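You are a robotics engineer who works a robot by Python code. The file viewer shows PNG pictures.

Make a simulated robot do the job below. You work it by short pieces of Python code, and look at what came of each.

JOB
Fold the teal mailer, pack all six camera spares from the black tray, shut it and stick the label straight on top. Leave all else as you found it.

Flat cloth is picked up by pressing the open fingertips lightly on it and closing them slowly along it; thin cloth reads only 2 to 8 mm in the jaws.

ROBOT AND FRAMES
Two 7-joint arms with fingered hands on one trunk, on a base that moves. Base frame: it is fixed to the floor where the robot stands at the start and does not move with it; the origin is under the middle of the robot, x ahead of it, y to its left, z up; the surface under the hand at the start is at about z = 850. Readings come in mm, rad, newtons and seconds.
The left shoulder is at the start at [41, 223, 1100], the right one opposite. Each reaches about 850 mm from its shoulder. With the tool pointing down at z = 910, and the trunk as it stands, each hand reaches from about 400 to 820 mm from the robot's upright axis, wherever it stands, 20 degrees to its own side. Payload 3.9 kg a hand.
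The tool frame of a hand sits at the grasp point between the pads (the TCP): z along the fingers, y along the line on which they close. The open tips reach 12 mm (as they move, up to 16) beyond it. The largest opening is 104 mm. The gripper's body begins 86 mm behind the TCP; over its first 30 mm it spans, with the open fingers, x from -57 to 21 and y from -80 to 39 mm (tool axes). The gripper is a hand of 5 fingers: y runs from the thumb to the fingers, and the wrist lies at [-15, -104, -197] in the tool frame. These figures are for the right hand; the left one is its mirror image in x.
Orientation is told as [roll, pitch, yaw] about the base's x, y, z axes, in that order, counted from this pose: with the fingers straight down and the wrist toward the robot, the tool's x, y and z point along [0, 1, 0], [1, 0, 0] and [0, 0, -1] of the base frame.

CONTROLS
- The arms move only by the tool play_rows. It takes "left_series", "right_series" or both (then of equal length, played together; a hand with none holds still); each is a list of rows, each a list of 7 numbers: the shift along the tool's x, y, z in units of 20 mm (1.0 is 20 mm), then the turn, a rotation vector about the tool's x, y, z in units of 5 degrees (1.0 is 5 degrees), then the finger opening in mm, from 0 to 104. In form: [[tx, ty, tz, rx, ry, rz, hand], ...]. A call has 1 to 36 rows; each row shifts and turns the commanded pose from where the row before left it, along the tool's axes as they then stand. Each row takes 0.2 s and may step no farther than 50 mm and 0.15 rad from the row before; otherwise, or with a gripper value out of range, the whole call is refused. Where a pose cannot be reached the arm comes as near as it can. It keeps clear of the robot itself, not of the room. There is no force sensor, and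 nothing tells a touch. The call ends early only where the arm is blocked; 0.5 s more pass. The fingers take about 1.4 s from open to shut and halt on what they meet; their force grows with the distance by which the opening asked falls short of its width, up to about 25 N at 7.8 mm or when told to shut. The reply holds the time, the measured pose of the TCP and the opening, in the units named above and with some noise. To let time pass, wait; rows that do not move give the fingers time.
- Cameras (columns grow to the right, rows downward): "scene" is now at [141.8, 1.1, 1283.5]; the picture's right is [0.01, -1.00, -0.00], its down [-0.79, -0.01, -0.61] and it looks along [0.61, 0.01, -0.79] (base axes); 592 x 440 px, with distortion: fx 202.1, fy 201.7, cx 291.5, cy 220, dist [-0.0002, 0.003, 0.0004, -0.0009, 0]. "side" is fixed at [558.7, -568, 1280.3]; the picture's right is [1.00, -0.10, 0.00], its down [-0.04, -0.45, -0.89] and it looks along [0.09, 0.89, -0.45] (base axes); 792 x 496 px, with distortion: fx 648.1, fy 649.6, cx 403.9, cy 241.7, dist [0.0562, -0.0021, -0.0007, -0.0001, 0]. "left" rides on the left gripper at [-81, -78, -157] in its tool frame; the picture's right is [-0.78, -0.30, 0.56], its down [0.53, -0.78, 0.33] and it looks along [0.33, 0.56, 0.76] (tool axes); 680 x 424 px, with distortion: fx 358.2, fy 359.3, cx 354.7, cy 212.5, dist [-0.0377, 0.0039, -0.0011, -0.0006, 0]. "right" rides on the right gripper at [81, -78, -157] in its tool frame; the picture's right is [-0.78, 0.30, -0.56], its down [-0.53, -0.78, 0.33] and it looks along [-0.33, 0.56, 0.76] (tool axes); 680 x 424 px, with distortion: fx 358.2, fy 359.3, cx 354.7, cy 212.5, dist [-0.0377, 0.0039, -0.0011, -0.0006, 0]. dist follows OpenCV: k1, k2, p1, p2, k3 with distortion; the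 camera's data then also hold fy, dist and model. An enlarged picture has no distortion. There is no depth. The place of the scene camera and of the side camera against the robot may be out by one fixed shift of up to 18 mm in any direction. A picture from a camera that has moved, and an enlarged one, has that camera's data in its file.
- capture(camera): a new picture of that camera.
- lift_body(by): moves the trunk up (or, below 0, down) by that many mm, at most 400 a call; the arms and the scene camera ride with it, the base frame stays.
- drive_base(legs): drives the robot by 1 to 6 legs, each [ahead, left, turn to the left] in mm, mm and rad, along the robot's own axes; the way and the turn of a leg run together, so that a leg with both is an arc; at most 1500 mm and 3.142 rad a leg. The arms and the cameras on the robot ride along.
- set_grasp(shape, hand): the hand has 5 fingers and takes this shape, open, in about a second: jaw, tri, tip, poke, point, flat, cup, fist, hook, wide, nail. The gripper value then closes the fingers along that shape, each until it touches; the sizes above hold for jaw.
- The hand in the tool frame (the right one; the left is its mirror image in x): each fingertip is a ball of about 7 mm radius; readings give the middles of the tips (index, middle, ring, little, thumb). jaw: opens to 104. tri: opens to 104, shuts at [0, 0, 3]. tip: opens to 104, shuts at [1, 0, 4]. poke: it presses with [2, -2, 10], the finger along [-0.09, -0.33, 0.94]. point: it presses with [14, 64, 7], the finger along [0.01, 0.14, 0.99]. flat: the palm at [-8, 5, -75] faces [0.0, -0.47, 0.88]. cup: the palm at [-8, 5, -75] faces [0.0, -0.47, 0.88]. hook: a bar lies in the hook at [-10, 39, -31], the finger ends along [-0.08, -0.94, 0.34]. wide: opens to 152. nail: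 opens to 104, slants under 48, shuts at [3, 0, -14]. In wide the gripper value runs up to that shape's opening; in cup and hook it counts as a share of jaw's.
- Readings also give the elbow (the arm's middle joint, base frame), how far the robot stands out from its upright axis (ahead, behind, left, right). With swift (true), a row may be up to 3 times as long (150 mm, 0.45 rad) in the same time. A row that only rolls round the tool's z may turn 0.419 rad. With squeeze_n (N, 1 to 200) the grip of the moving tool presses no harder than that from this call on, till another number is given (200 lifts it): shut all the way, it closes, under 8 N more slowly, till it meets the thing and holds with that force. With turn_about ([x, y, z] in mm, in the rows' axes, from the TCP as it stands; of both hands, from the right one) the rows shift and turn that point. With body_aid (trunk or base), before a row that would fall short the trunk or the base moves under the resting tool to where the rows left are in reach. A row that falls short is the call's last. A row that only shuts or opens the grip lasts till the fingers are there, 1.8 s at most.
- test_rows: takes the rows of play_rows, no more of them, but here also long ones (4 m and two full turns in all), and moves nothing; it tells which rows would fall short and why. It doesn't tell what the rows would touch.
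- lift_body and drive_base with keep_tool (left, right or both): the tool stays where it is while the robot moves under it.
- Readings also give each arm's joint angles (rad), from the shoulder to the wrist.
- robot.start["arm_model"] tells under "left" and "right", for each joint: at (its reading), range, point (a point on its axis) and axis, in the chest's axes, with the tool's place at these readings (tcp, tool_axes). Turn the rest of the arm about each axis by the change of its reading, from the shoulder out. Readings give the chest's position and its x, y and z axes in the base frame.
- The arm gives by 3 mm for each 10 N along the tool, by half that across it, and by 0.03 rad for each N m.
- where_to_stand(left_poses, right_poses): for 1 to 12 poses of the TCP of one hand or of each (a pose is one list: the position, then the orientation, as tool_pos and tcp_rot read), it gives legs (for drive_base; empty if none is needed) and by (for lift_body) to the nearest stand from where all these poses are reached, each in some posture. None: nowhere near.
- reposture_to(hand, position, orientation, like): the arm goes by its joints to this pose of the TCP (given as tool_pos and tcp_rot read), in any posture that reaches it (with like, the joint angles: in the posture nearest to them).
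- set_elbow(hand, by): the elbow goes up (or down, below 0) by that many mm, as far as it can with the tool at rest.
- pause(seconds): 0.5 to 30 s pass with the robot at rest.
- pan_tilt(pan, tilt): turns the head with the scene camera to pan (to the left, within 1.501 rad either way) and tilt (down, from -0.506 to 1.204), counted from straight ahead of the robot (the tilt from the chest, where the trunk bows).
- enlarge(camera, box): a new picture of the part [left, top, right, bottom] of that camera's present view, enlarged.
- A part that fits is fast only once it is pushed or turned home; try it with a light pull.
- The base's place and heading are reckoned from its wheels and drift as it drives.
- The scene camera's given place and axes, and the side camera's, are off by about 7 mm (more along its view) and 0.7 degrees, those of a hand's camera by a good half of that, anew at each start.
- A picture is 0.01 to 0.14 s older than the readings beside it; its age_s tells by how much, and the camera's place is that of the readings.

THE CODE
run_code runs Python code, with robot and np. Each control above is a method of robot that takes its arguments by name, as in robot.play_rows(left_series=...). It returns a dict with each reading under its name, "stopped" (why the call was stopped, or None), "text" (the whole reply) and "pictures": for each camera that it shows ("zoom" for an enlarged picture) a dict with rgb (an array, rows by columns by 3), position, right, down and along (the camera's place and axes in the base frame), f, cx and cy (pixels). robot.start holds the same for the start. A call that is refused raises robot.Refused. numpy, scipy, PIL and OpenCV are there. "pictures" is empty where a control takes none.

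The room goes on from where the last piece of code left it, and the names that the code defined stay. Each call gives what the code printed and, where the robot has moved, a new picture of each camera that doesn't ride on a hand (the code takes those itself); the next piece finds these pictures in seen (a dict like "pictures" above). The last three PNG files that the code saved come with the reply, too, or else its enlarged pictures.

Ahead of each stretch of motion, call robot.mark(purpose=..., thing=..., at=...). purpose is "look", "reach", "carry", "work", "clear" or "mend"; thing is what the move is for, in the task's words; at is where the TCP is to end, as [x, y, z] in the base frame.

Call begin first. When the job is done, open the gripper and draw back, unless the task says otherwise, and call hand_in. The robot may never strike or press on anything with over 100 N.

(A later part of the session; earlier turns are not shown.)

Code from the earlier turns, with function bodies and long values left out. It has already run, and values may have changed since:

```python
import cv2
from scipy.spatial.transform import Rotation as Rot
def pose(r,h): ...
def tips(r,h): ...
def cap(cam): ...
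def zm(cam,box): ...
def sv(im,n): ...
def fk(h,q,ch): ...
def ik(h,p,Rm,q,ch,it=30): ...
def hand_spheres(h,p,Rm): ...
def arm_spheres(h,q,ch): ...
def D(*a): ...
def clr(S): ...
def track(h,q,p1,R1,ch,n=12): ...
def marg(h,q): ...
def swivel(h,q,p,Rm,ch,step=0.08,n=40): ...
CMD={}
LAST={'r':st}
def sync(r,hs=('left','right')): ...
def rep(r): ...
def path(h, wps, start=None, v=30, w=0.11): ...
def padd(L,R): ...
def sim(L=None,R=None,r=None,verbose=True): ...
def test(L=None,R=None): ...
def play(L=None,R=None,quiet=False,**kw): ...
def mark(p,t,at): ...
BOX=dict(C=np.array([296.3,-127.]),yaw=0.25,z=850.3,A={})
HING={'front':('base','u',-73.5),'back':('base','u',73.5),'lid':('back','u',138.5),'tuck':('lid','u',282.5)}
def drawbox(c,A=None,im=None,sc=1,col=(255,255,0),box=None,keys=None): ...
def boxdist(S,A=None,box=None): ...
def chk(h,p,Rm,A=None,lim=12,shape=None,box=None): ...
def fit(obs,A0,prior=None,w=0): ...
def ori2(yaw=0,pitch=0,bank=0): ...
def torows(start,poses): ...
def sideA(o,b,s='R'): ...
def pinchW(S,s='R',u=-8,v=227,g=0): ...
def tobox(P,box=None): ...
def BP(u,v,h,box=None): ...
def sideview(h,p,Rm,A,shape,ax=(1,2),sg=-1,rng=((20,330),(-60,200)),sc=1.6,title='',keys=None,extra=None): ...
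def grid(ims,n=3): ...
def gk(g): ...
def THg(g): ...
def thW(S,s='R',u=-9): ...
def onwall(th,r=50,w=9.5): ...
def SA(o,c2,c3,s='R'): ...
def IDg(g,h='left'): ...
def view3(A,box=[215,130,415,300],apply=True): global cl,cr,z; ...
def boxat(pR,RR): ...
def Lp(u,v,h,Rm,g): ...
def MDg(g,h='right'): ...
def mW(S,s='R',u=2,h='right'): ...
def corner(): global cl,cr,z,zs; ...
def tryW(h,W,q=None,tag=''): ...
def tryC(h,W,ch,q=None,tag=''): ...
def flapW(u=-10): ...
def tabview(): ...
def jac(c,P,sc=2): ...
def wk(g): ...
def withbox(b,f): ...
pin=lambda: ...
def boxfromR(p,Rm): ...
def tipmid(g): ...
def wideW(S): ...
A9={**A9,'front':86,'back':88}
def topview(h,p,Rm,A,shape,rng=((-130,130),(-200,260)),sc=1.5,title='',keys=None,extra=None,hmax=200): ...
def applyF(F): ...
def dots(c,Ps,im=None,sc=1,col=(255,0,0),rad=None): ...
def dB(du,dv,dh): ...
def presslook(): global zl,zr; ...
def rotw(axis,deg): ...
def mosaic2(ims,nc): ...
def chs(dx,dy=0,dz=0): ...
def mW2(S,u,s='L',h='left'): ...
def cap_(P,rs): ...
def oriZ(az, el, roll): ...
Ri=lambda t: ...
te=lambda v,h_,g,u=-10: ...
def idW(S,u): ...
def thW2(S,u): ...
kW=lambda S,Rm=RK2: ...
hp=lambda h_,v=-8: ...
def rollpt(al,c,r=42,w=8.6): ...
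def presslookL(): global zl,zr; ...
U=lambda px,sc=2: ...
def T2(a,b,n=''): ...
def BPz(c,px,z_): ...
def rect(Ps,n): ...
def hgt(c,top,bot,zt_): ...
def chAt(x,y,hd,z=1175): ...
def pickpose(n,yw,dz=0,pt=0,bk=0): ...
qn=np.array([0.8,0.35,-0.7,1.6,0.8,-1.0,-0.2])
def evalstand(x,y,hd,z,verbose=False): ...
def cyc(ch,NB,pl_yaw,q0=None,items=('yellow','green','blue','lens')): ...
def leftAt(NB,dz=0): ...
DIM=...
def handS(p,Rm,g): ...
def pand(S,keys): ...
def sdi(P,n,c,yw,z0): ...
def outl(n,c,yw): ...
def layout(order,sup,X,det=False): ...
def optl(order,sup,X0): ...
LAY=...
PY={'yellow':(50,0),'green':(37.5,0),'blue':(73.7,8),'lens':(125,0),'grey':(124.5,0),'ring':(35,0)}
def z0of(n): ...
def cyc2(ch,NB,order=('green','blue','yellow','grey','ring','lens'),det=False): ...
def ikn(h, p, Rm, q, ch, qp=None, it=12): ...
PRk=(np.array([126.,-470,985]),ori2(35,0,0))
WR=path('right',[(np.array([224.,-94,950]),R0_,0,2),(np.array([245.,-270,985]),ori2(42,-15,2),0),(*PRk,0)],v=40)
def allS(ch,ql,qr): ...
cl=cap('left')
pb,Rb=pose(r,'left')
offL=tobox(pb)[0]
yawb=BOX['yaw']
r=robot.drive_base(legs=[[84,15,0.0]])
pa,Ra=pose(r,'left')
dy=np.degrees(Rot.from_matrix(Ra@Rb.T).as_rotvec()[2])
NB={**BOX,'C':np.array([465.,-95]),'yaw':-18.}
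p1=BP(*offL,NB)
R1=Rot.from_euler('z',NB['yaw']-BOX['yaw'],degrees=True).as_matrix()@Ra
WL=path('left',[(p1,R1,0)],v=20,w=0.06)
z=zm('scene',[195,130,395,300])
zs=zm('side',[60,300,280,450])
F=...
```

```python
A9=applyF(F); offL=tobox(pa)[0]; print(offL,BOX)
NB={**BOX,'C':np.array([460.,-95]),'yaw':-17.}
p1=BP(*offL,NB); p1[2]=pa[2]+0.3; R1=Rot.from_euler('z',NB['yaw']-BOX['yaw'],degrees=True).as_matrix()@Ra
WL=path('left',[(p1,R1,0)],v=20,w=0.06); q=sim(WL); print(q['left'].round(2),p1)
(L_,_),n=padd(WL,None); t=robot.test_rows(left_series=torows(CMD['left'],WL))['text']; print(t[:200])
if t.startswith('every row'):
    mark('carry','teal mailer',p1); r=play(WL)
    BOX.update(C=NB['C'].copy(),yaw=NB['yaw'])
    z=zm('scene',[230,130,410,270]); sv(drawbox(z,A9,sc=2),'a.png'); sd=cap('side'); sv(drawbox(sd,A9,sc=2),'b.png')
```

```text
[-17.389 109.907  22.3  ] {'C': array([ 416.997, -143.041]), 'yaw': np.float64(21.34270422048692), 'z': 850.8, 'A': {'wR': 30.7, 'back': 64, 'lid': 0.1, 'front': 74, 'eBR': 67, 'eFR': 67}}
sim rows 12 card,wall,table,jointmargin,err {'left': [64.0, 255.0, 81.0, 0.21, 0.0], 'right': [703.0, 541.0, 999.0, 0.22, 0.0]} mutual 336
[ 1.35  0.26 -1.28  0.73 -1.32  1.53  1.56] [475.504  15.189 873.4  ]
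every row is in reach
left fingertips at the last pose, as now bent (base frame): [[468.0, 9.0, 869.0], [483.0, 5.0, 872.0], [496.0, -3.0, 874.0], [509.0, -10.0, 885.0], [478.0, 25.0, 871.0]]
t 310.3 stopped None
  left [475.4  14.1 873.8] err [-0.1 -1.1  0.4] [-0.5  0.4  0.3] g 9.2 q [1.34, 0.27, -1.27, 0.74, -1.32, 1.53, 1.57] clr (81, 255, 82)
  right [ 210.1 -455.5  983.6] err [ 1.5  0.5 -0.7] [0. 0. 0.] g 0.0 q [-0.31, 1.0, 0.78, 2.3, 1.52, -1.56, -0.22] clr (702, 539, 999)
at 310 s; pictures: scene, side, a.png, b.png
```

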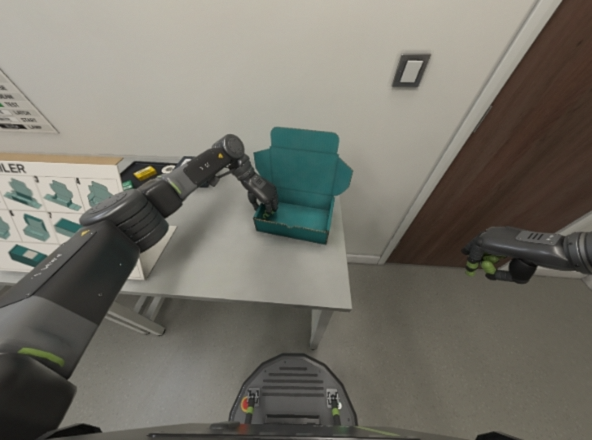

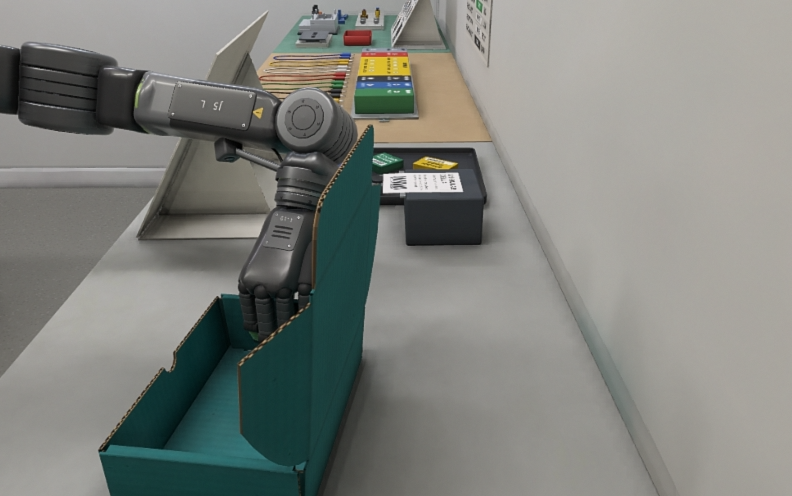

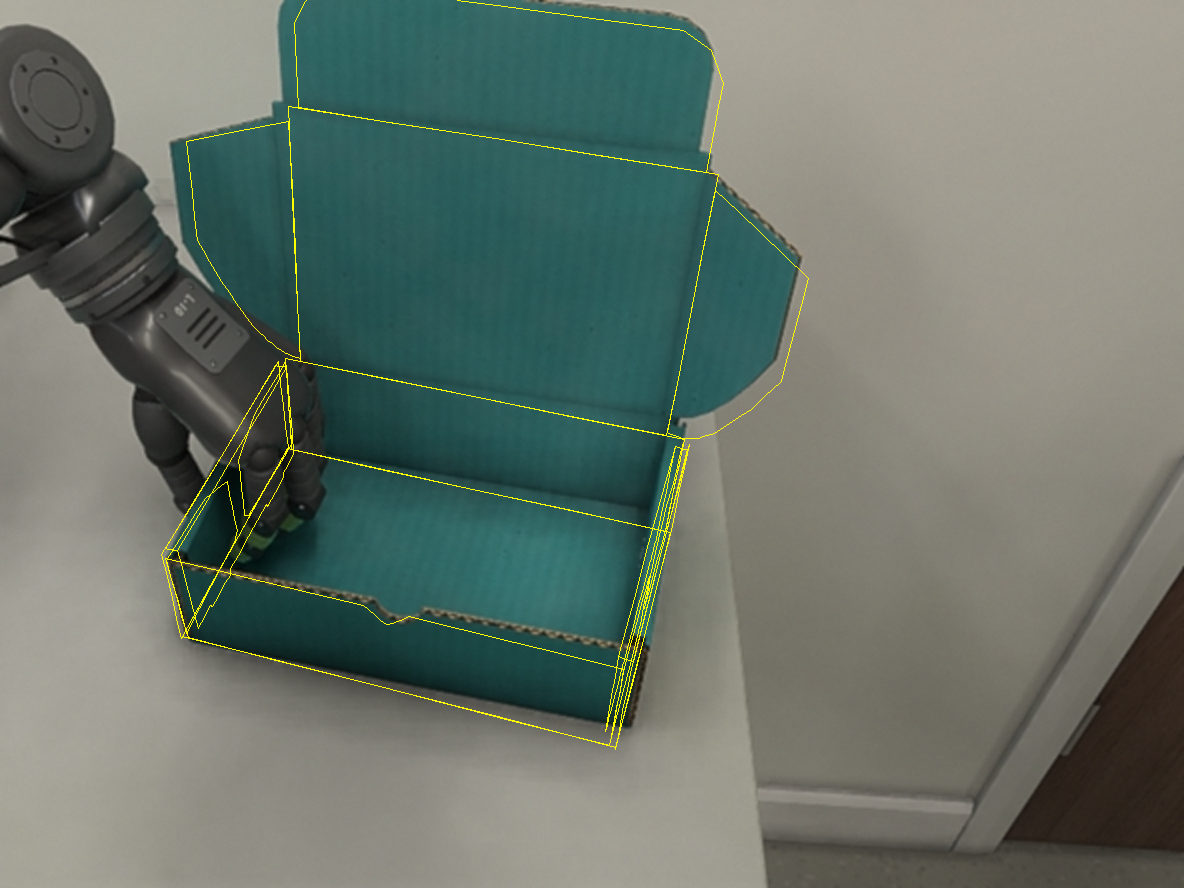

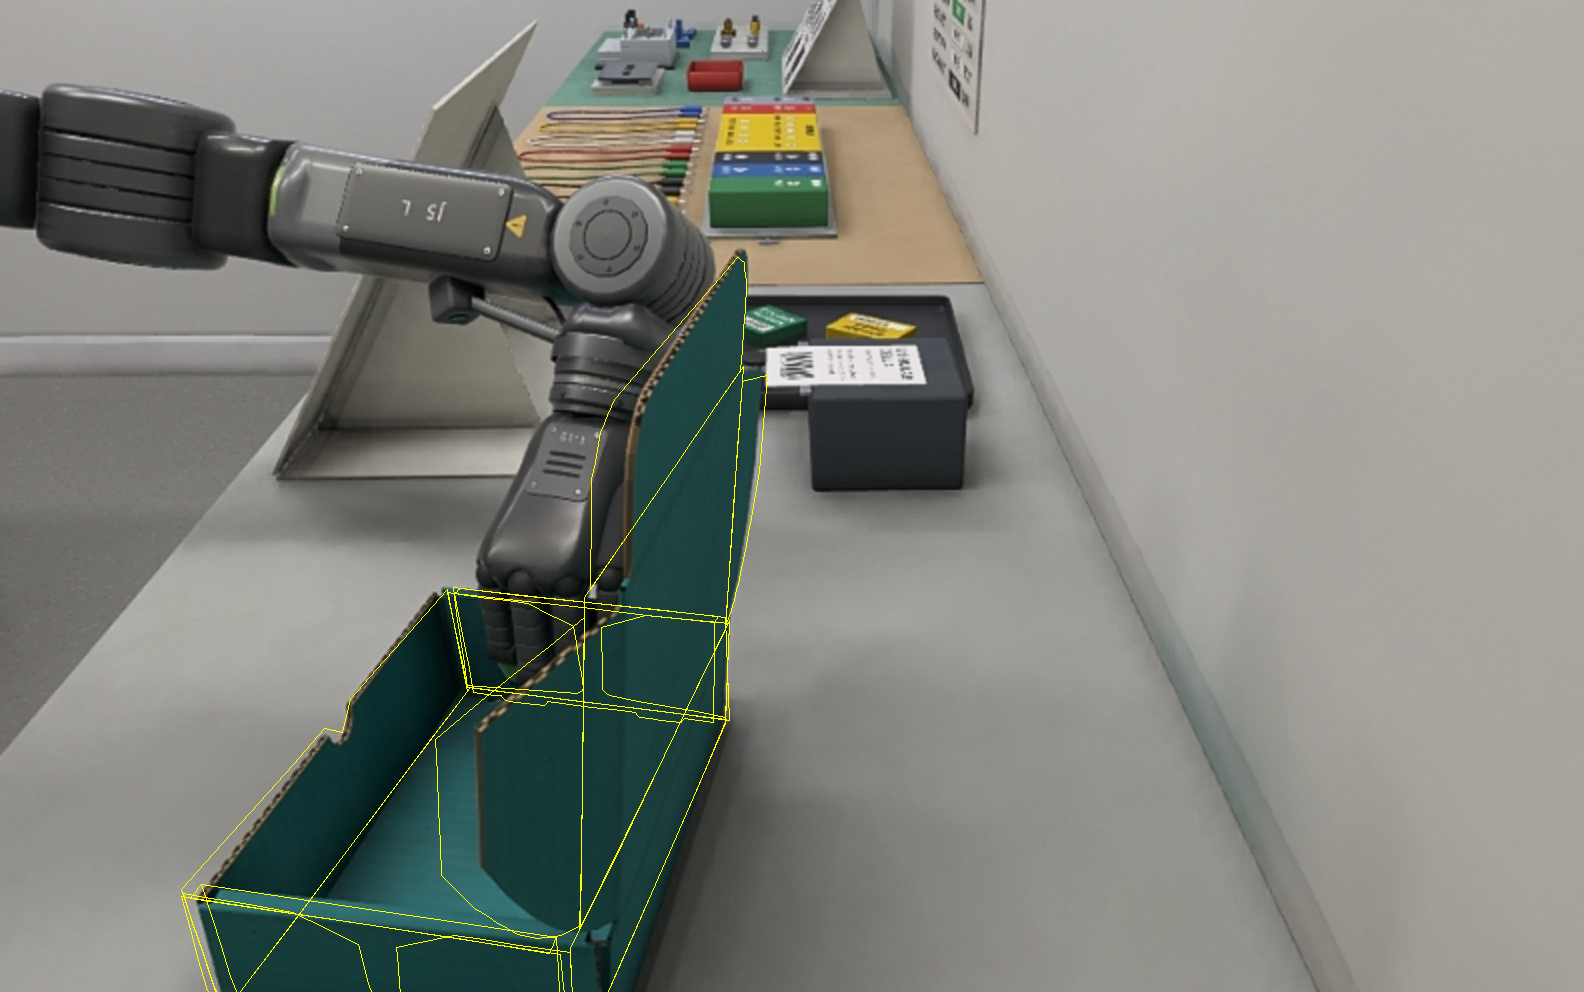

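```python
PR0={**{k:0.5 for k in A9},'lid':5,'wR':5,'dx':100,'dy':100,'dyaw':100}
F=fit([(z,2,[('lid',282.5,101.3,273,102),('lid',282.5,-101.3,712,153),('wL',256,156.5,172,142),('wR',256,-156.5,801,259),('base',73.5,-105,650,506),('base',-73.5,113.3,186,634),('base',-73.5,-113.3,632,726),('front',-138.5,113,167,562)])],{**A9,'wR':30.7,'dx':5,'dy':0,'dyaw':3},prior=PR0)
A9=applyF(F); print(BOX)
sv(drawbox(z,A9,sc=2),'a.png'); sv(drawbox(sd,A9,sc=2),'b.png')
pl,Rl,_=CMD['left']
for g,dz in ((10,0),(36,0),(36,30),(36,60)): print(g,dz,chk('left',pl+[0,0,dz],Rl,A9,10,gk(g)))
print(tobox(tips(r,'left')).round(1))
```

```text
{'back': 86.1, 'lid': -1.3, 'front': 86.8, 'oR': 90.0, 'sR': 84.0, 'iR': 96.0, 'eBR': 90.0, 'eFR': 90.0, 'eFL': 90.0, 'eBL': 90.0, 'oL': 90.0, 'sL': 84.0, 'iL': 96.0, 'wR': 31.5, 'dx': 7.1, 'dy': -1.3, 'dyaw': 3.6} rms 1.31 max 2.1
{'C': array([467.1, -96.3]), 'yaw': -13.4, 'z': 850.8, 'A': {'wR': 30.7, 'back': 64, 'lid': 0.1, 'front': 74, 'eBR': 67, 'eFR': 67}}
10 0 ['index[18/18]-base 10', 'index[18/18]-eFL 2', 'index[18/18]-oL 5', 'index[18/18]-iL -2', 'mid[20/20]-base 10', 'mid[20/20]-eFL 5', 'mid[20/20]-oL 8', 'mid[20/20]-iL 2', 'ring[18/18]-eBL 9', 'ring[18/18]-iL 6', 'thumb[21/21]-eFL 4', 'thumb[21/21]-oL 1', 'thumb[21/21]-iL 7']
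36 0 ['index[18/18]-base 9', 'mid[20/20]-base 9']
36 30 []
36 60 []
[[-24.7 100.   20.3]
 [ -7.3 100.   22.3]
 [  8.   99.8  23.5]
 [ 21.6  90.5  35.3]
 [-16.7 120.4  21.6]]
at 310 s; pictures: a.png, b.png
```

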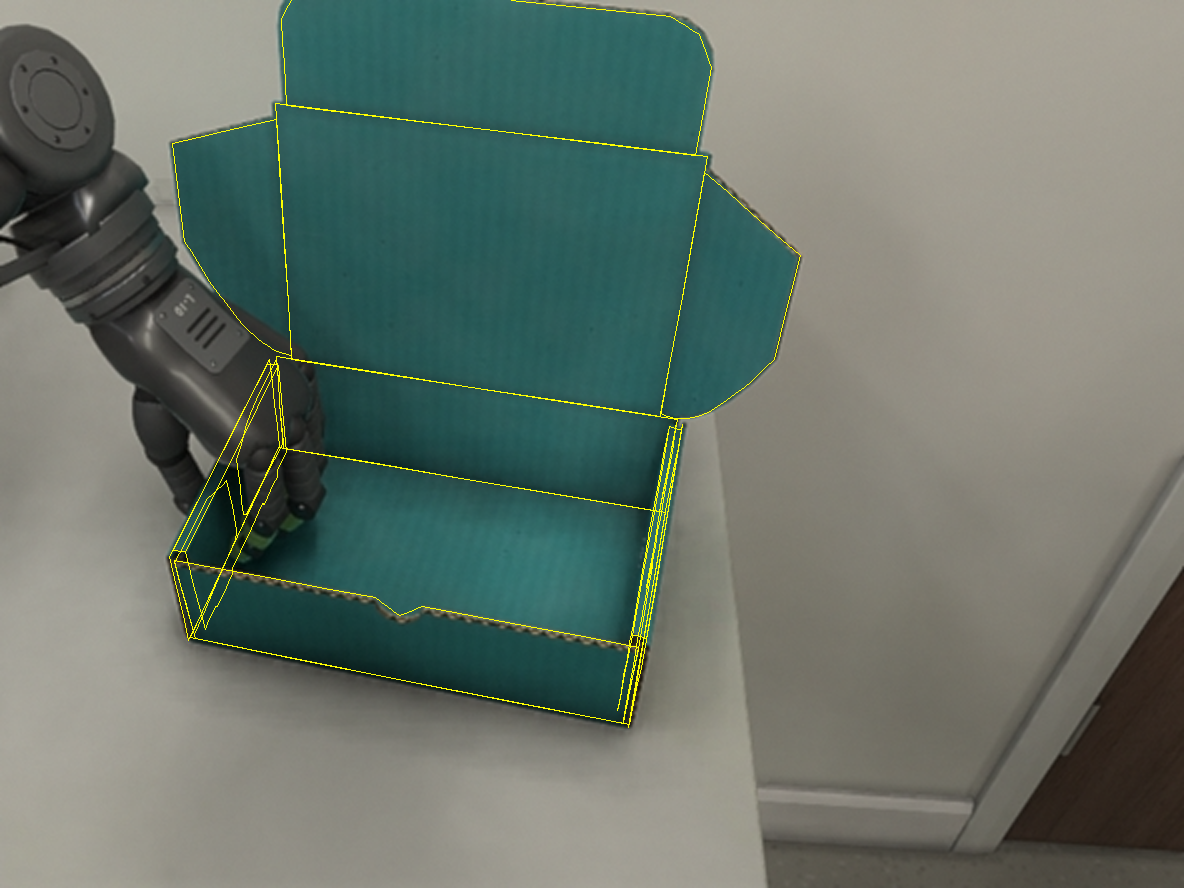

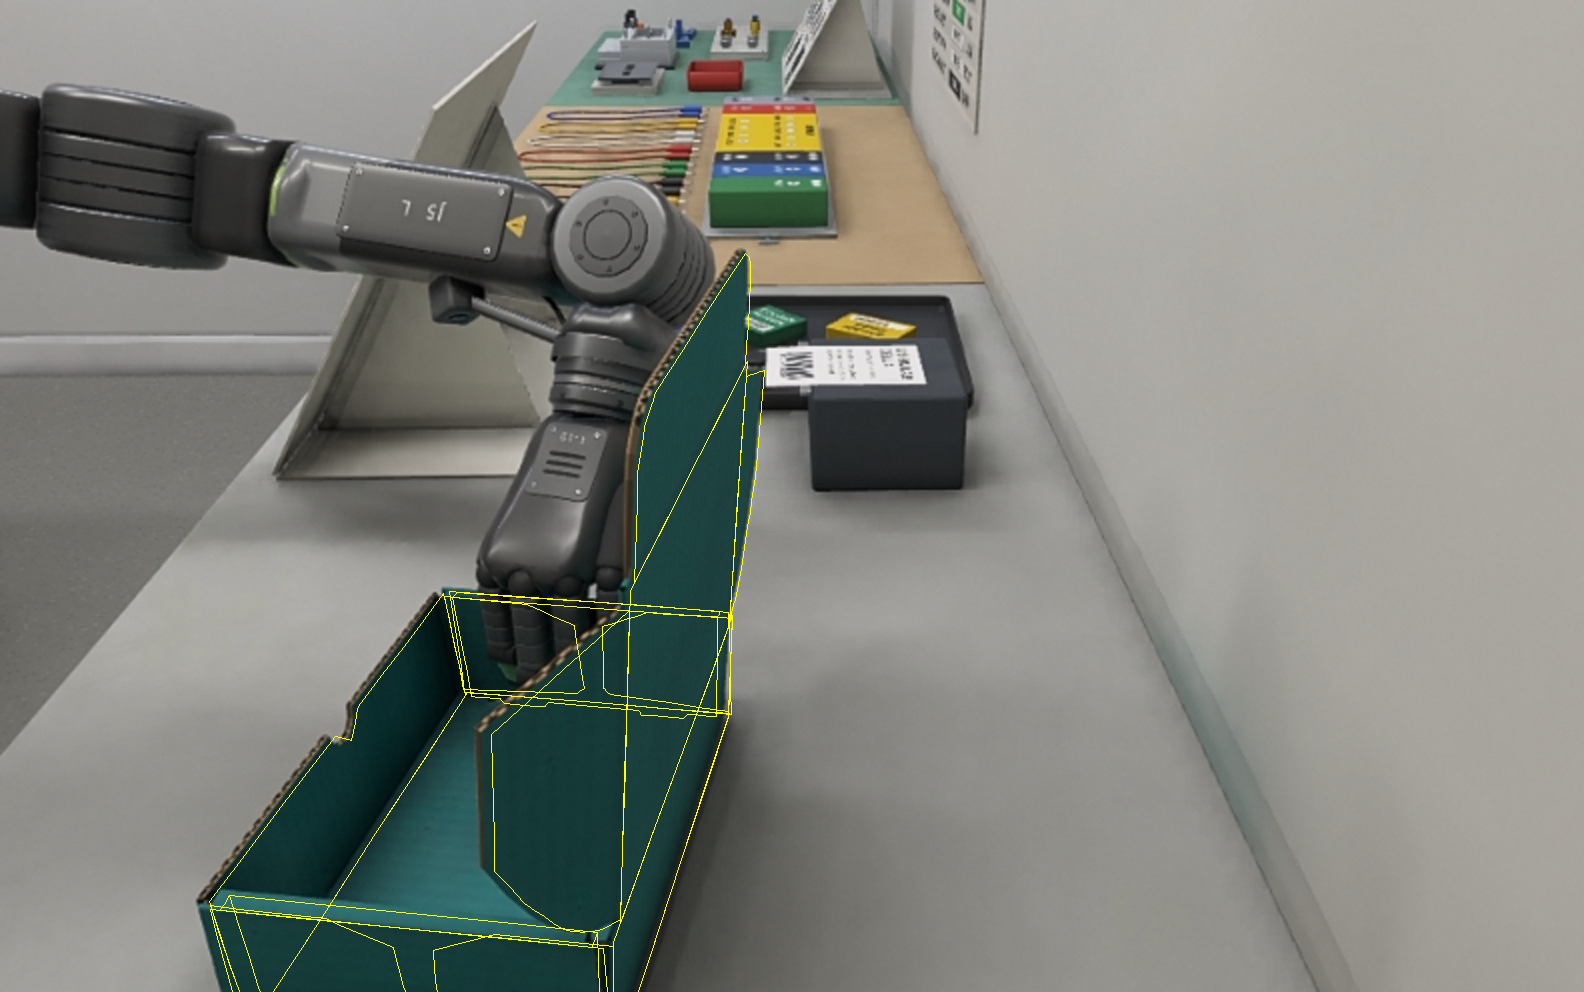

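```python
mark('clear','teal mailer, left side wall',pl)
r=play([[pl,Rl,38]])
cl=cap('left'); sv(drawbox(cl,A9,sc=2,keys=['base']),'a.png')
zs=zm('side',[180,270,380,400]); sv(cv2.resize(zs['rgb'],None,fx=2,fy=2,interpolation=cv2.INTER_CUBIC),'b.png')
z=zm('scene',[230,130,410,270]); sv(drawbox(z,A9,sc=2,keys=['base','lid']),'c.png')
```

```text
t 312.5 stopped None
  left [476.4  16.8 872.4] err [ 0.9  1.6 -1. ] [-0.2  0.3  0.3] g 38.5 q [1.34, 0.28, -1.27, 0.75, -1.32, 1.52, 1.57] clr (79, 255, 81)
  right [ 210.4 -455.4  983.5] err [ 1.8  0.6 -0.8] [-0.1  0.1  0. ] g 0.0 q [-0.31, 1.0, 0.78, 2.3, 1.52, -1.56, -0.22] clr (701, 539, 999)
at 312 s; pictures: scene, side, a.png, b.png, c.png
```

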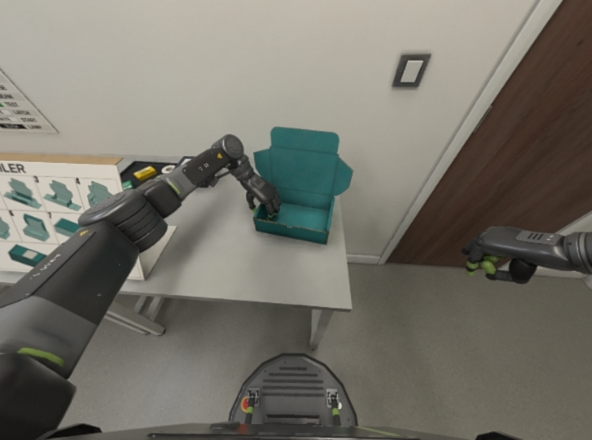

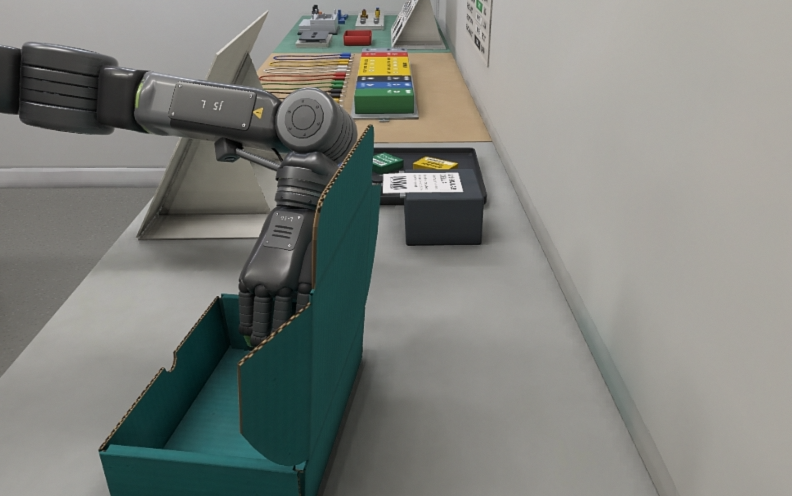

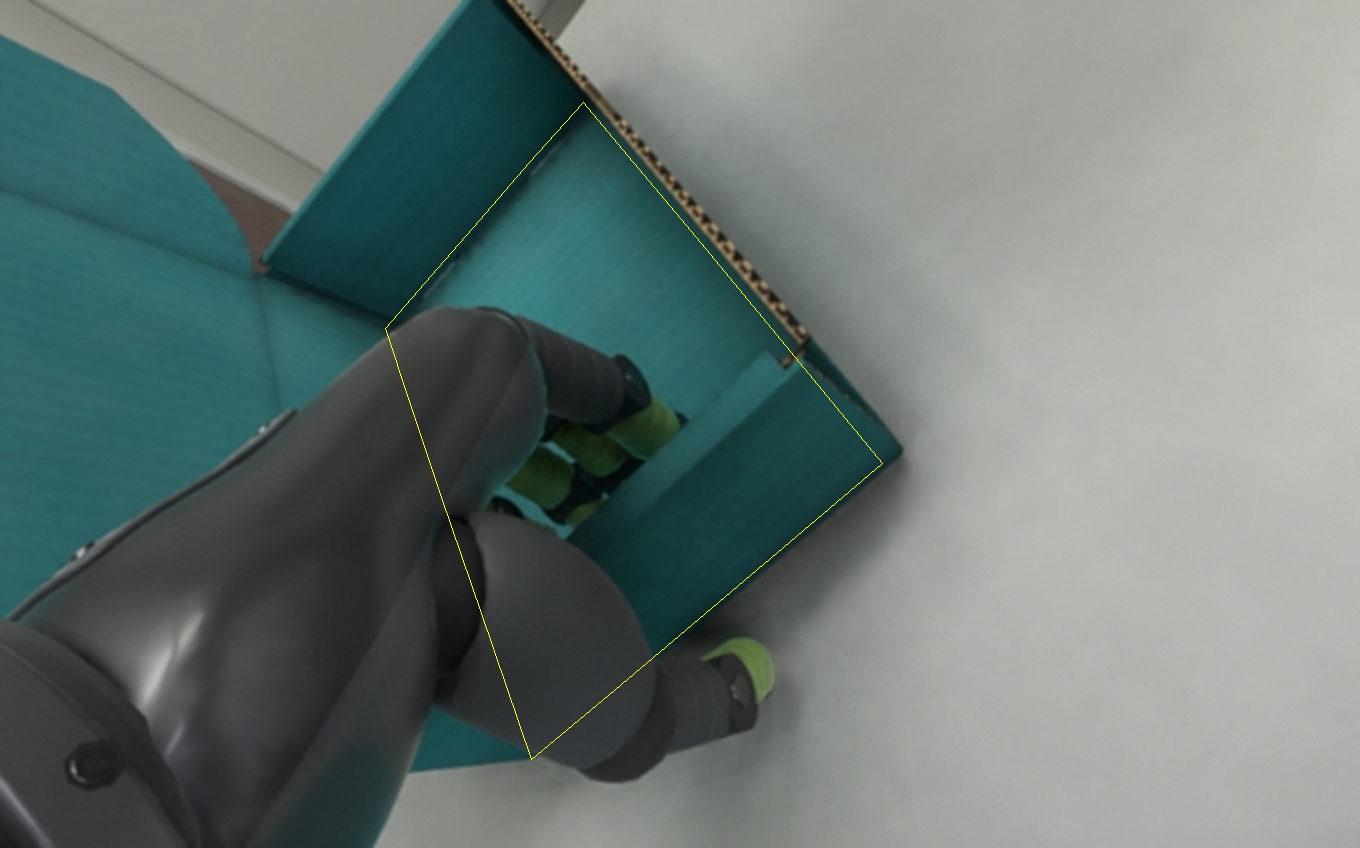

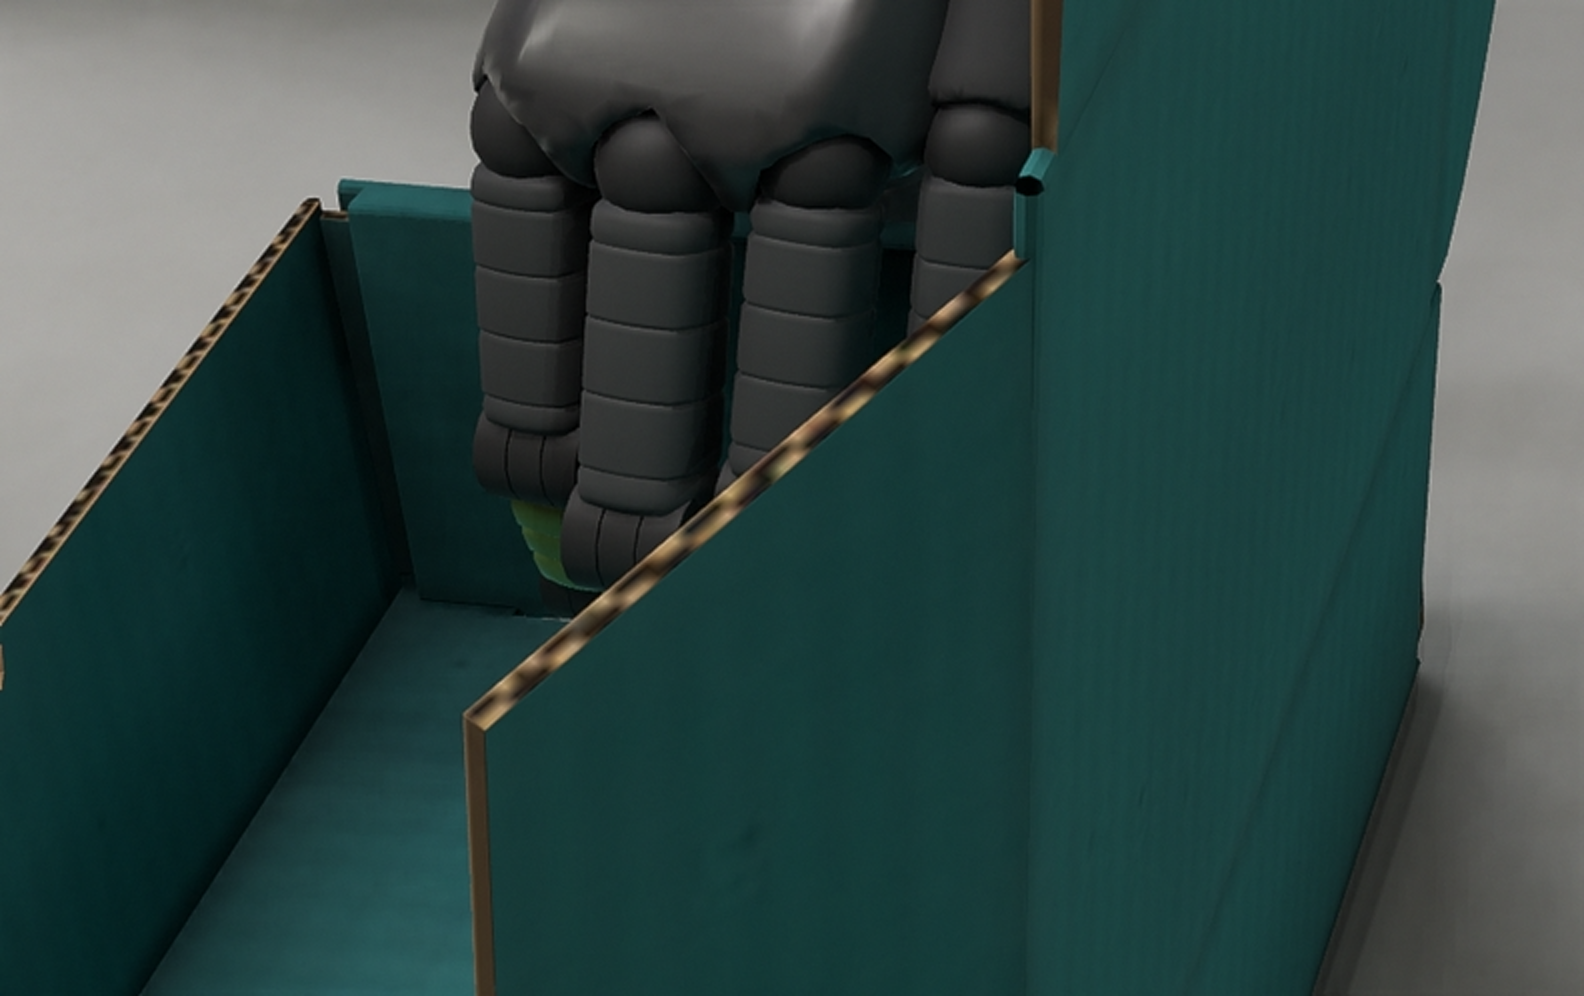

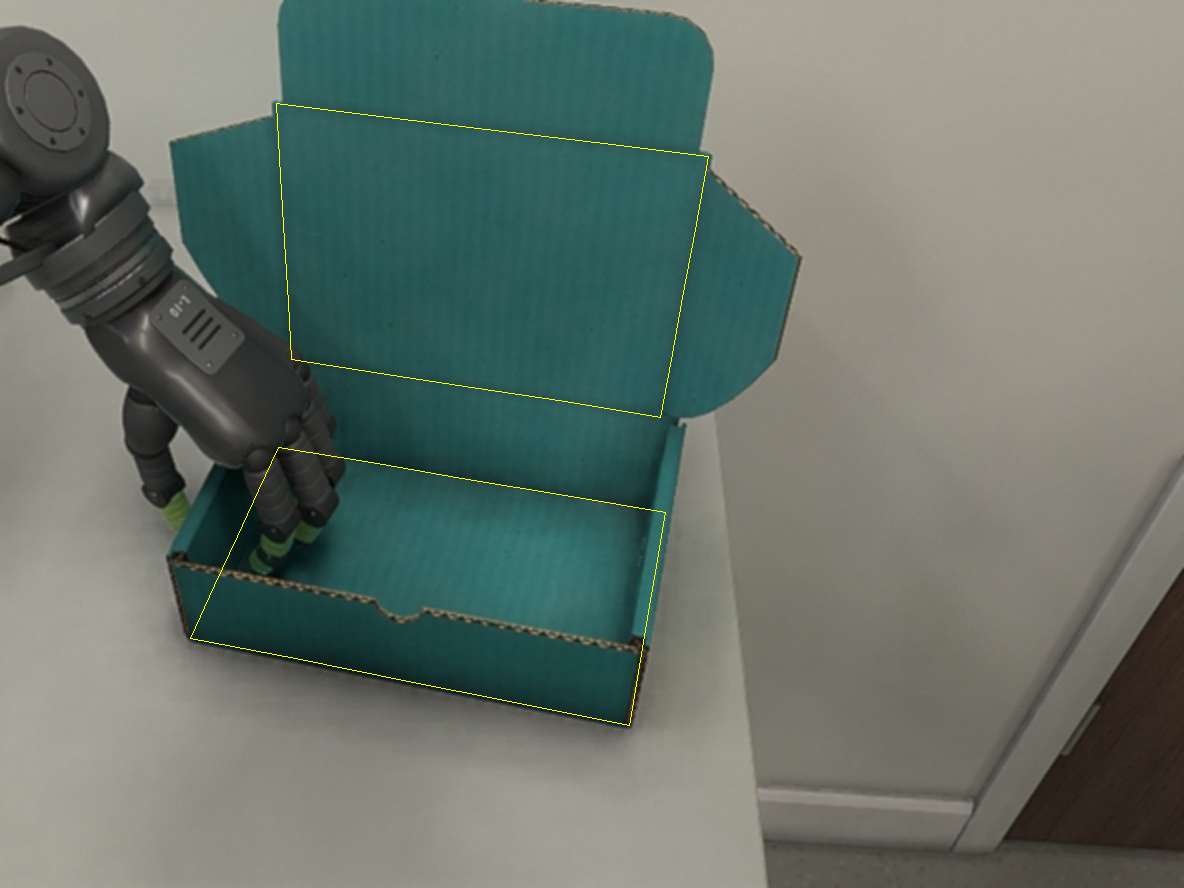

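```python
ax=np.array(r['robot x, y, heading']); print(ax, r['chest position'])
for yw,pt in ((-75,-20),(-90,-15)):
    PLk=(np.array([-90+345,-85+110,965.]),ori2(yw,pt,0))
    WL=path('left',[(pl+dB(-6,0,62),Rl,38,3),(np.array([400.,25,968]),ori2(-105,-4,0),38),(*PLk,38)],v=35)
    q=sim(WL); print(q['left'].round(2),[chk('left',w[0],w[1],A9,5,'j38') for w in WL])
def cyc3(ch,order=('green','blue','yellow','grey','ring','lens')):
    q,e=ik('right',np.array([560,200,960.]),ori2(50,0,0),qn,ch,60); out=[]
    for n in order:
        yw,bk=PY[n]; pk=pickpose(n,yw,0,0,bk); u,v,ry,_=LAY[n]; py=BOX['yaw']+ry
        via=(np.array([580,260,965.]),ori2((yw+py)/2,0,bk)); Rp_=ori2(py,0,bk); hh=z0of(n)-850.8+DIM[n][4]+3
        W=[via,pk,via,(BP(-5,120,105),Rp_),(BP(u,v,95),Rp_),(BP(u,v,hh),Rp_),(BP(-5,120,105),Rp_)]
        mm=(9,);mc=999;me=0
        for i,(p,Rm) in enumerate(W):
            q,e,wc=track('right',q,p,Rm,ch,3); q,e=ikn('right',p,Rm,q,ch,qn,4); m=marg('right',q); mm=min(mm,(round(float(m.min()),2),int(m.argmin()),i)); mc=min(mc,wc,clr(arm_spheres('right',q,ch))[0]); me=max(me,e)
        out.append((n[:2],mm,mc,round(me)))
    return out
for st in [(15,190,50,1176),(15,190,50,1230),(0,200,45,1176),(0,200,45,1230),(15,210,45,1176),(10,190,45,1277)]:
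    print(st,cyc3(chAt(*st)))
```

```text
[-86.6   -87.6    -0.002] [-104.3, -85.9, 1173.8]
sim rows 11 card,wall,table,jointmargin,err {'left': [54.0, 254.0, 98.0, 0.24, 0.0], 'right': [701.0, 539.0, 999.0, 0.21, 0.0]} mutual 336
[ 0.98  1.2  -1.08  2.27 -1.41  0.69  2.67] [[], [], [], [], [], [], [], [], [], [], []]
sim rows 10 card,wall,table,jointmargin,err {'left': [54.0, 254.0, 98.0, 0.38, 0.0], 'right': [701.0, 539.0, 999.0, 0.21, 0.0]} mutual 336
[ 1.06  1.07 -1.07  2.13 -1.22  0.97  2.41] [[], [], [], [], [], [], [], [], [], []]
(15, 190, 50, 1176) [('gr', (0.05, 1, 6), 47, 0), ('bl', (0.01, 1, 1), 43, 40), ('ye', (0.01, 1, 1), 73, 126), ('gr', (0.01, 1, 4), 127, 102), ('ri', (0.01, 1, 4), 61, 28), ('le', (0.01, 1, 4), 79, 13)]
(15, 190, 50, 1230) [('gr', (0.22, 3, 3), 37, 0), ('bl', (0.01, 1, 1), 43, 98), ('ye', (0.25, 1, 6), 35, 0), ('gr', (0.01, 1, 1), 129, 132), ('ri', (0.25, 1, 6), 61, 0), ('le', (0.01, 1, 1), 85, 64)]
(0, 200, 45, 1176) [('gr', (0.15, 1, 4), 40, 0), ('bl', (0.01, 1, 4), 43, 0), ('ye', (0.01, 1, 4), 17, 0), ('gr', (0.18, 1, 4), 109, 0), ('ri', (0.01, 1, 4), 61, 0), ('le', (0.09, 1, 4), 79, 0)]
(0, 200, 45, 1230) [('gr', (0.29, 3, 3), 8, 0), ('bl', (0.01, 1, 1), 44, 131), ('ye', (0.01, 1, 1), 73, 215), ('gr', (0.25, 1, 4), 71, 0), ('ri', (0.04, 1, 4), 61, 0), ('le', (0.18, 1, 4), 79, 0)]
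(15, 210, 45, 1176) [('gr', (0.09, 1, 4), 47, 0), ('bl', (0.01, 1, 4), 43, 7), ('ye', (0.01, 1, 4), 61, 3), ('gr', (0.12, 1, 4), 126, 0), ('ri', (0.01, 1, 4), 61, 3), ('le', (0.03, 1, 4), 79, 0)]
(10, 190, 45, 1277) [('gr', (0.31, 3, 3), -26, 0), ('bl', (0.35, 3, 3), 43, 0), ('ye', (0.1, 1, 4), 24, 18), ('gr', (0.1, 3, 1), 38, 2), ('ri', (0.36, 3, 3), 61, 0), ('le', (0.01, 1, 1), 98, 154)]
at 312 s; pictures: none, as the robot has not moved
```

```python
def best(h,p,Rm,ch,seeds=None,n=6):
    out=[]
    for s in seeds or [qn,[1.2,0.5,-1.2,1.0,1.3,-1.2,-1.5],[0.,1.2,0.3,2.0,1.0,-1.2,-0.2],[0.3,1.0,-0.5,2.0,0.5,-1.2,0.5]]:
        out=swivel(h,np.array(s,float),p,Rm,ch,0.12,30)
        if out: break
    return out
keys={}
for n in ('green','blue','yellow','grey','ring','lens'):
    yw,bk=PY[n]; keys['pk_'+n]=pickpose(n,yw,0,0,bk)
keys['via']=(np.array([580,260,965.]),ori2(55,0,0)); keys['rim']=(BP(-5,120,105),ori2(58,0,0))
for n in ('green','blue','ring','lens'):
    u,v,ry,_=LAY[n]; keys['pl_'+n]=(BP(u,v,z0of(n)-850.8+15),ori2(BOX['yaw']+ry,0,0))
keys['hi_blue']=(BP(-18,-41,95),ori2(BOX['yaw']+64,0,0))
for st in [(15,190,50,1176),(5,200,42,1210)]:
    ch=chAt(*st); print(st)
    for k,(p,Rm) in keys.items():
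        Q=best('right',p,Rm,ch)
        if not Q: print('  ',k,'none'); continue
        idx=np.linspace(0,len(Q)-1,6).astype(int); s=''
        for i in idx:
            S_=arm_spheres('right',Q[i],ch); nb=len(hand_spheres('right',p,Rm)); el=fk('right',Q[i],ch)[2][3]
            s+=' | z%d m%.2f(%d) c%d l%d'%(el[2],marg('right',Q[i]).min(),marg('right',Q[i]).argmin(),clr(S_[:-nb])[0],min(v[0] for v in boxdist(S_[:-nb],A9).values()))
        b=max(Q,key=lambda q:marg('right',q).min()); print('  ',k.ljust(9),s,' best',b.round(1))
```

```text
(15, 190, 50, 1176)
   pk_green   | z1222 m0.07(2) c68 l237 | z1157 m0.66(2) c70 l169 | z1071 m0.84(1) c71 l148 | z1008 m0.67(1) c50 l149 | z981 m0.35(1) c-29 l189 | z1019 m0.04(1) c-44 l246  best [ 1.4  0.5 -1.5  1.   0.9 -1.   1. ]
   pk_blue    | z1245 m0.07(2) c73 l183 | z1166 m0.64(2) c75 l103 | z1070 m1.08(3) c74 l62 | z976 m0.75(5) c73 l69 | z929 m0.47(5) c30 l117 | z971 m0.04(1) c-39 l231  best [ 1.2  0.7 -1.3  1.4  1.2 -0.9  0.3]
   pk_yellow  | z1187 m0.07(2) c75 l190 | z1131 m0.68(3) c86 l142 | z1056 m0.68(3) c75 l142 | z1029 m0.53(1) c5 l182 | z1075 m0.27(1) c-49 l237 | z1158 m0.27(1) c-20 l265  best [ 1.1  0.4 -0.5  0.7  0.6 -1.   0.1]
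   pk_grey    | z1192 m0.05(4) c137 l134 | z1125 m0.70(4) c145 l80 | z1043 m0.56(5) c135 l77 | z996 m0.22(5) c65 l124 | z1023 m0.09(5) c-28 l200 | z1106 m0.23(1) c-42 l251  best [ 1.3  0.7 -1.4  0.9  2.  -1.2 -1.3]
   pk_ring    | z1216 m0.07(2) c141 l150 | z1128 m0.97(2) c155 l72 | z1025 m0.86(5) c141 l73 | z981 m0.59(1) c48 l124 | z1047 m0.23(1) c-51 l230 | z1173 m0.23(1) c-2 l271  best [ 1.2  0.7 -1.1  1.   0.9 -1.   0.6]
   pk_lens    | z1241 m0.04(4) c114 l141 | z1182 m0.53(2) c111 l82 | z1111 m0.96(4) c110 l46 | z1034 m0.73(5) c110 l42 | z960 m0.38(5) c110 l44 | z928 m0.06(5) c62 l96  best [ 1.3  0.9 -1.4  1.4  1.9 -1.  -0.9]
   via        | z1177 m0.21(2) c129 l45 | z1174 m0.41(3) c129 l44 | z1171 m0.41(3) c129 l43 | z1162 m0.41(3) c129 l40 | z1028 m0.41(3) c126 l40 | z913 m0.05(5) c125 l-37  best [ 1.2  1.6 -1.2  2.1  1.2 -1.   0.6]
   rim        | z914 m0.06(5) c261 l32 | z926 m0.14(5) c261 l41 | z955 m0.18(3) c261 l55 | z989 m0.18(3) c261 l55 | z1027 m0.18(3) c261 l55 | z1068 m0.04(0) c261 l55  best [-0.7  0.6  1.4  2.3  1.5 -1.6 -0.3]
   pl_green   | z1036 m0.09(0) c261 l34 | z996 m0.25(0) c261 l34 | z959 m0.40(0) c261 l35 | z926 m0.34(5) c261 l35 | z900 m0.19(5) c261 l33 | z881 m0.04(5) c261 l21  best [-0.7  0.3  1.3  2.1  1.4 -1.6 -0.8]
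   pl_blue    | z1049 m0.01(0) c261 l56 | z1029 m0.08(0) c261 l56 | z989 m0.23(0) c261 l56 | z954 m0.38(0) c261 l56 | z924 m0.24(5) c261 l56 | z899 m0.09(5) c261 l57  best [-0.8  0.2  1.5  2.1  1.5 -1.6 -0.9]
   pl_ring    | z1050 m0.03(0) c261 l43 | z1029 m0.11(0) c261 l43 | z1009 m0.18(0) c261 l43 | z991 m0.26(0) c261 l43 | z973 m0.24(5) c261 l43 | z942 m0.08(5) c261 l43  best [-0.9  0.3  1.6  2.   1.7 -1.7 -1. ]
   pl_lens    | z1228 m0.05(1) c261 l56 | z1299 m0.16(1) c261 l64 | z1335 m0.24(1) c261 l52 | z1359 m0.29(1) c261 l45 | z1360 m0.32(1) c261 l43 | z1300 m0.25(1) c234 l43  best [-0.2  2.2 -1.6  2.2  1.1  0.8 -0. ]
   hi_blue    | z1035 m0.08(0) c261 l77 | z1015 m0.16(0) c261 l77 | z996 m0.24(0) c261 l77 | z979 m0.28(5) c261 l77 | z962 m0.20(5) c261 l77 | z934 m0.04(5) c261 l77  best [-0.8  0.3  1.7  2.1  1.6 -1.7 -0.7]
(5, 200, 42, 1210)
   pk_green   | z1201 m0.09(2) c34 l251 | z1159 m0.58(1) c25 l212 | z1107 m0.59(1) c18 l203 | z1064 m0.47(1) c7 l195 | z1048 m0.28(1) c-28 l210 | z1070 m0.05(1) c-41 l262  best [ 1.3  0.2 -1.5  0.7  1.  -0.9  0.8]
   pk_blue    | z1251 m0.03(2) c73 l213 | z1212 m0.37(2) c73 l166 | z1131 m0.93(1) c73 l111 | z1032 m0.79(1) c73 l95 | z980 m0.47(1) c41 l113 | z1004 m0.06(1) c-40 l225  best [ 1.3  0.5 -1.6  1.2  1.5 -0.7  0.1]
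   pk_yellow none
   pk_grey    | z1164 m0.09(4) c89 l161 | z1127 m0.45(3) c91 l153 | z1093 m0.45(3) c66 l152 | z1081 m0.40(5) c23 l175 | z1097 m0.36(5) c-11 l207 | z1139 m0.32(1) c-10 l254  best [ 1.1  0.2 -0.2  0.5  0.9 -1.6 -1.5]
   pk_ring    | z1200 m0.05(2) c105 l178 | z1146 m0.64(3) c118 l131 | z1076 m0.64(3) c95 l129 | z1052 m0.49(1) c23 l159 | z1099 m0.25(1) c-28 l235 | z1175 m0.27(1) c-6 l274  best [ 1.   0.3 -0.3  0.7  0.3 -1.   0.1]
   pk_lens    | z1232 m0.05(4) c109 l151 | z1164 m0.66(4) c112 l100 | z1072 m0.79(5) c111 l85 | z1000 m0.43(5) c99 l71 | z980 m0.12(5) c26 l136 | z1031 m0.03(1) c-42 l243  best [ 1.2  0.6 -1.4  1.2  1.9 -1.1 -1.1]
   via        | z1272 m0.05(2) c131 l99 | z1211 m0.56(3) c129 l69 | z1164 m0.56(3) c128 l53 | z1083 m0.56(3) c126 l55 | z968 m0.34(5) c125 l1 | z941 m0.04(5) c87 l80  best [ 1.1  1.3 -1.2  2.   1.2 -1.   0.5]
   rim        | z928 m0.07(5) c301 l51 | z949 m0.21(5) c303 l56 | z976 m0.27(3) c303 l55 | z1027 m0.27(3) c303 l55 | z1064 m0.27(3) c303 l55 | z1120 m0.03(0) c303 l55  best [-0.5  0.7  1.   2.2  1.3 -1.6 -0.4]
   pl_green   | z1051 m0.05(1) c303 l34 | z1225 m0.37(1) c303 l36 | z1299 m0.48(1) c303 l40 | z1329 m0.50(1) c303 l28 | z1361 m0.44(1) c303 l24 | z1306 m0.07(0) c256 l24  best [ 0.5  2.1 -1.6  2.   0.6  0.3  0.7]
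   pl_blue    | z1297 m0.09(4) c303 l57 | z1286 m0.23(1) c303 l57 | z1273 m0.20(1) c303 l57 | z1256 m0.17(1) c303 l57 | z1233 m0.12(1) c303 l57 | z1189 m0.04(1) c303 l57  best [ 1.2  2.3 -2.1  2.   2.6 -0.4 -1.5]
   pl_ring    | z1154 m0.03(1) c303 l44 | z1282 m0.19(1) c303 l46 | z1348 m0.28(1) c303 l46 | z1383 m0.34(1) c303 l46 | z1384 m0.34(1) c303 l42 | z1305 m0.10(0) c274 l40  best [-0.   2.2 -1.6  2.   0.9  0.8  0.3]
   pl_lens    | z1153 m0.19(1) c303 l52 | z1264 m0.39(1) c303 l57 | z1319 m0.44(3) c303 l58 | z1350 m0.44(3) c303 l47 | z1364 m0.39(1) c303 l43 | z1306 m0.07(0) c257 l43  best [-0.   2.1 -1.3  2.1  0.9  0.6  0.2]
   hi_blue    | z1077 m0.08(0) c303 l77 | z1056 m0.16(0) c303 l77 | z1018 m0.32(0) c303 l77 | z1000 m0.36(5) c303 l77 | z970 m0.21(5) c303 l77 | z945 m0.05(5) c303 l77  best [-0.8  0.4  1.5  2.1  1.5 -1.6 -0.7]
at 312 s; pictures: none, as the robot has not moved
```

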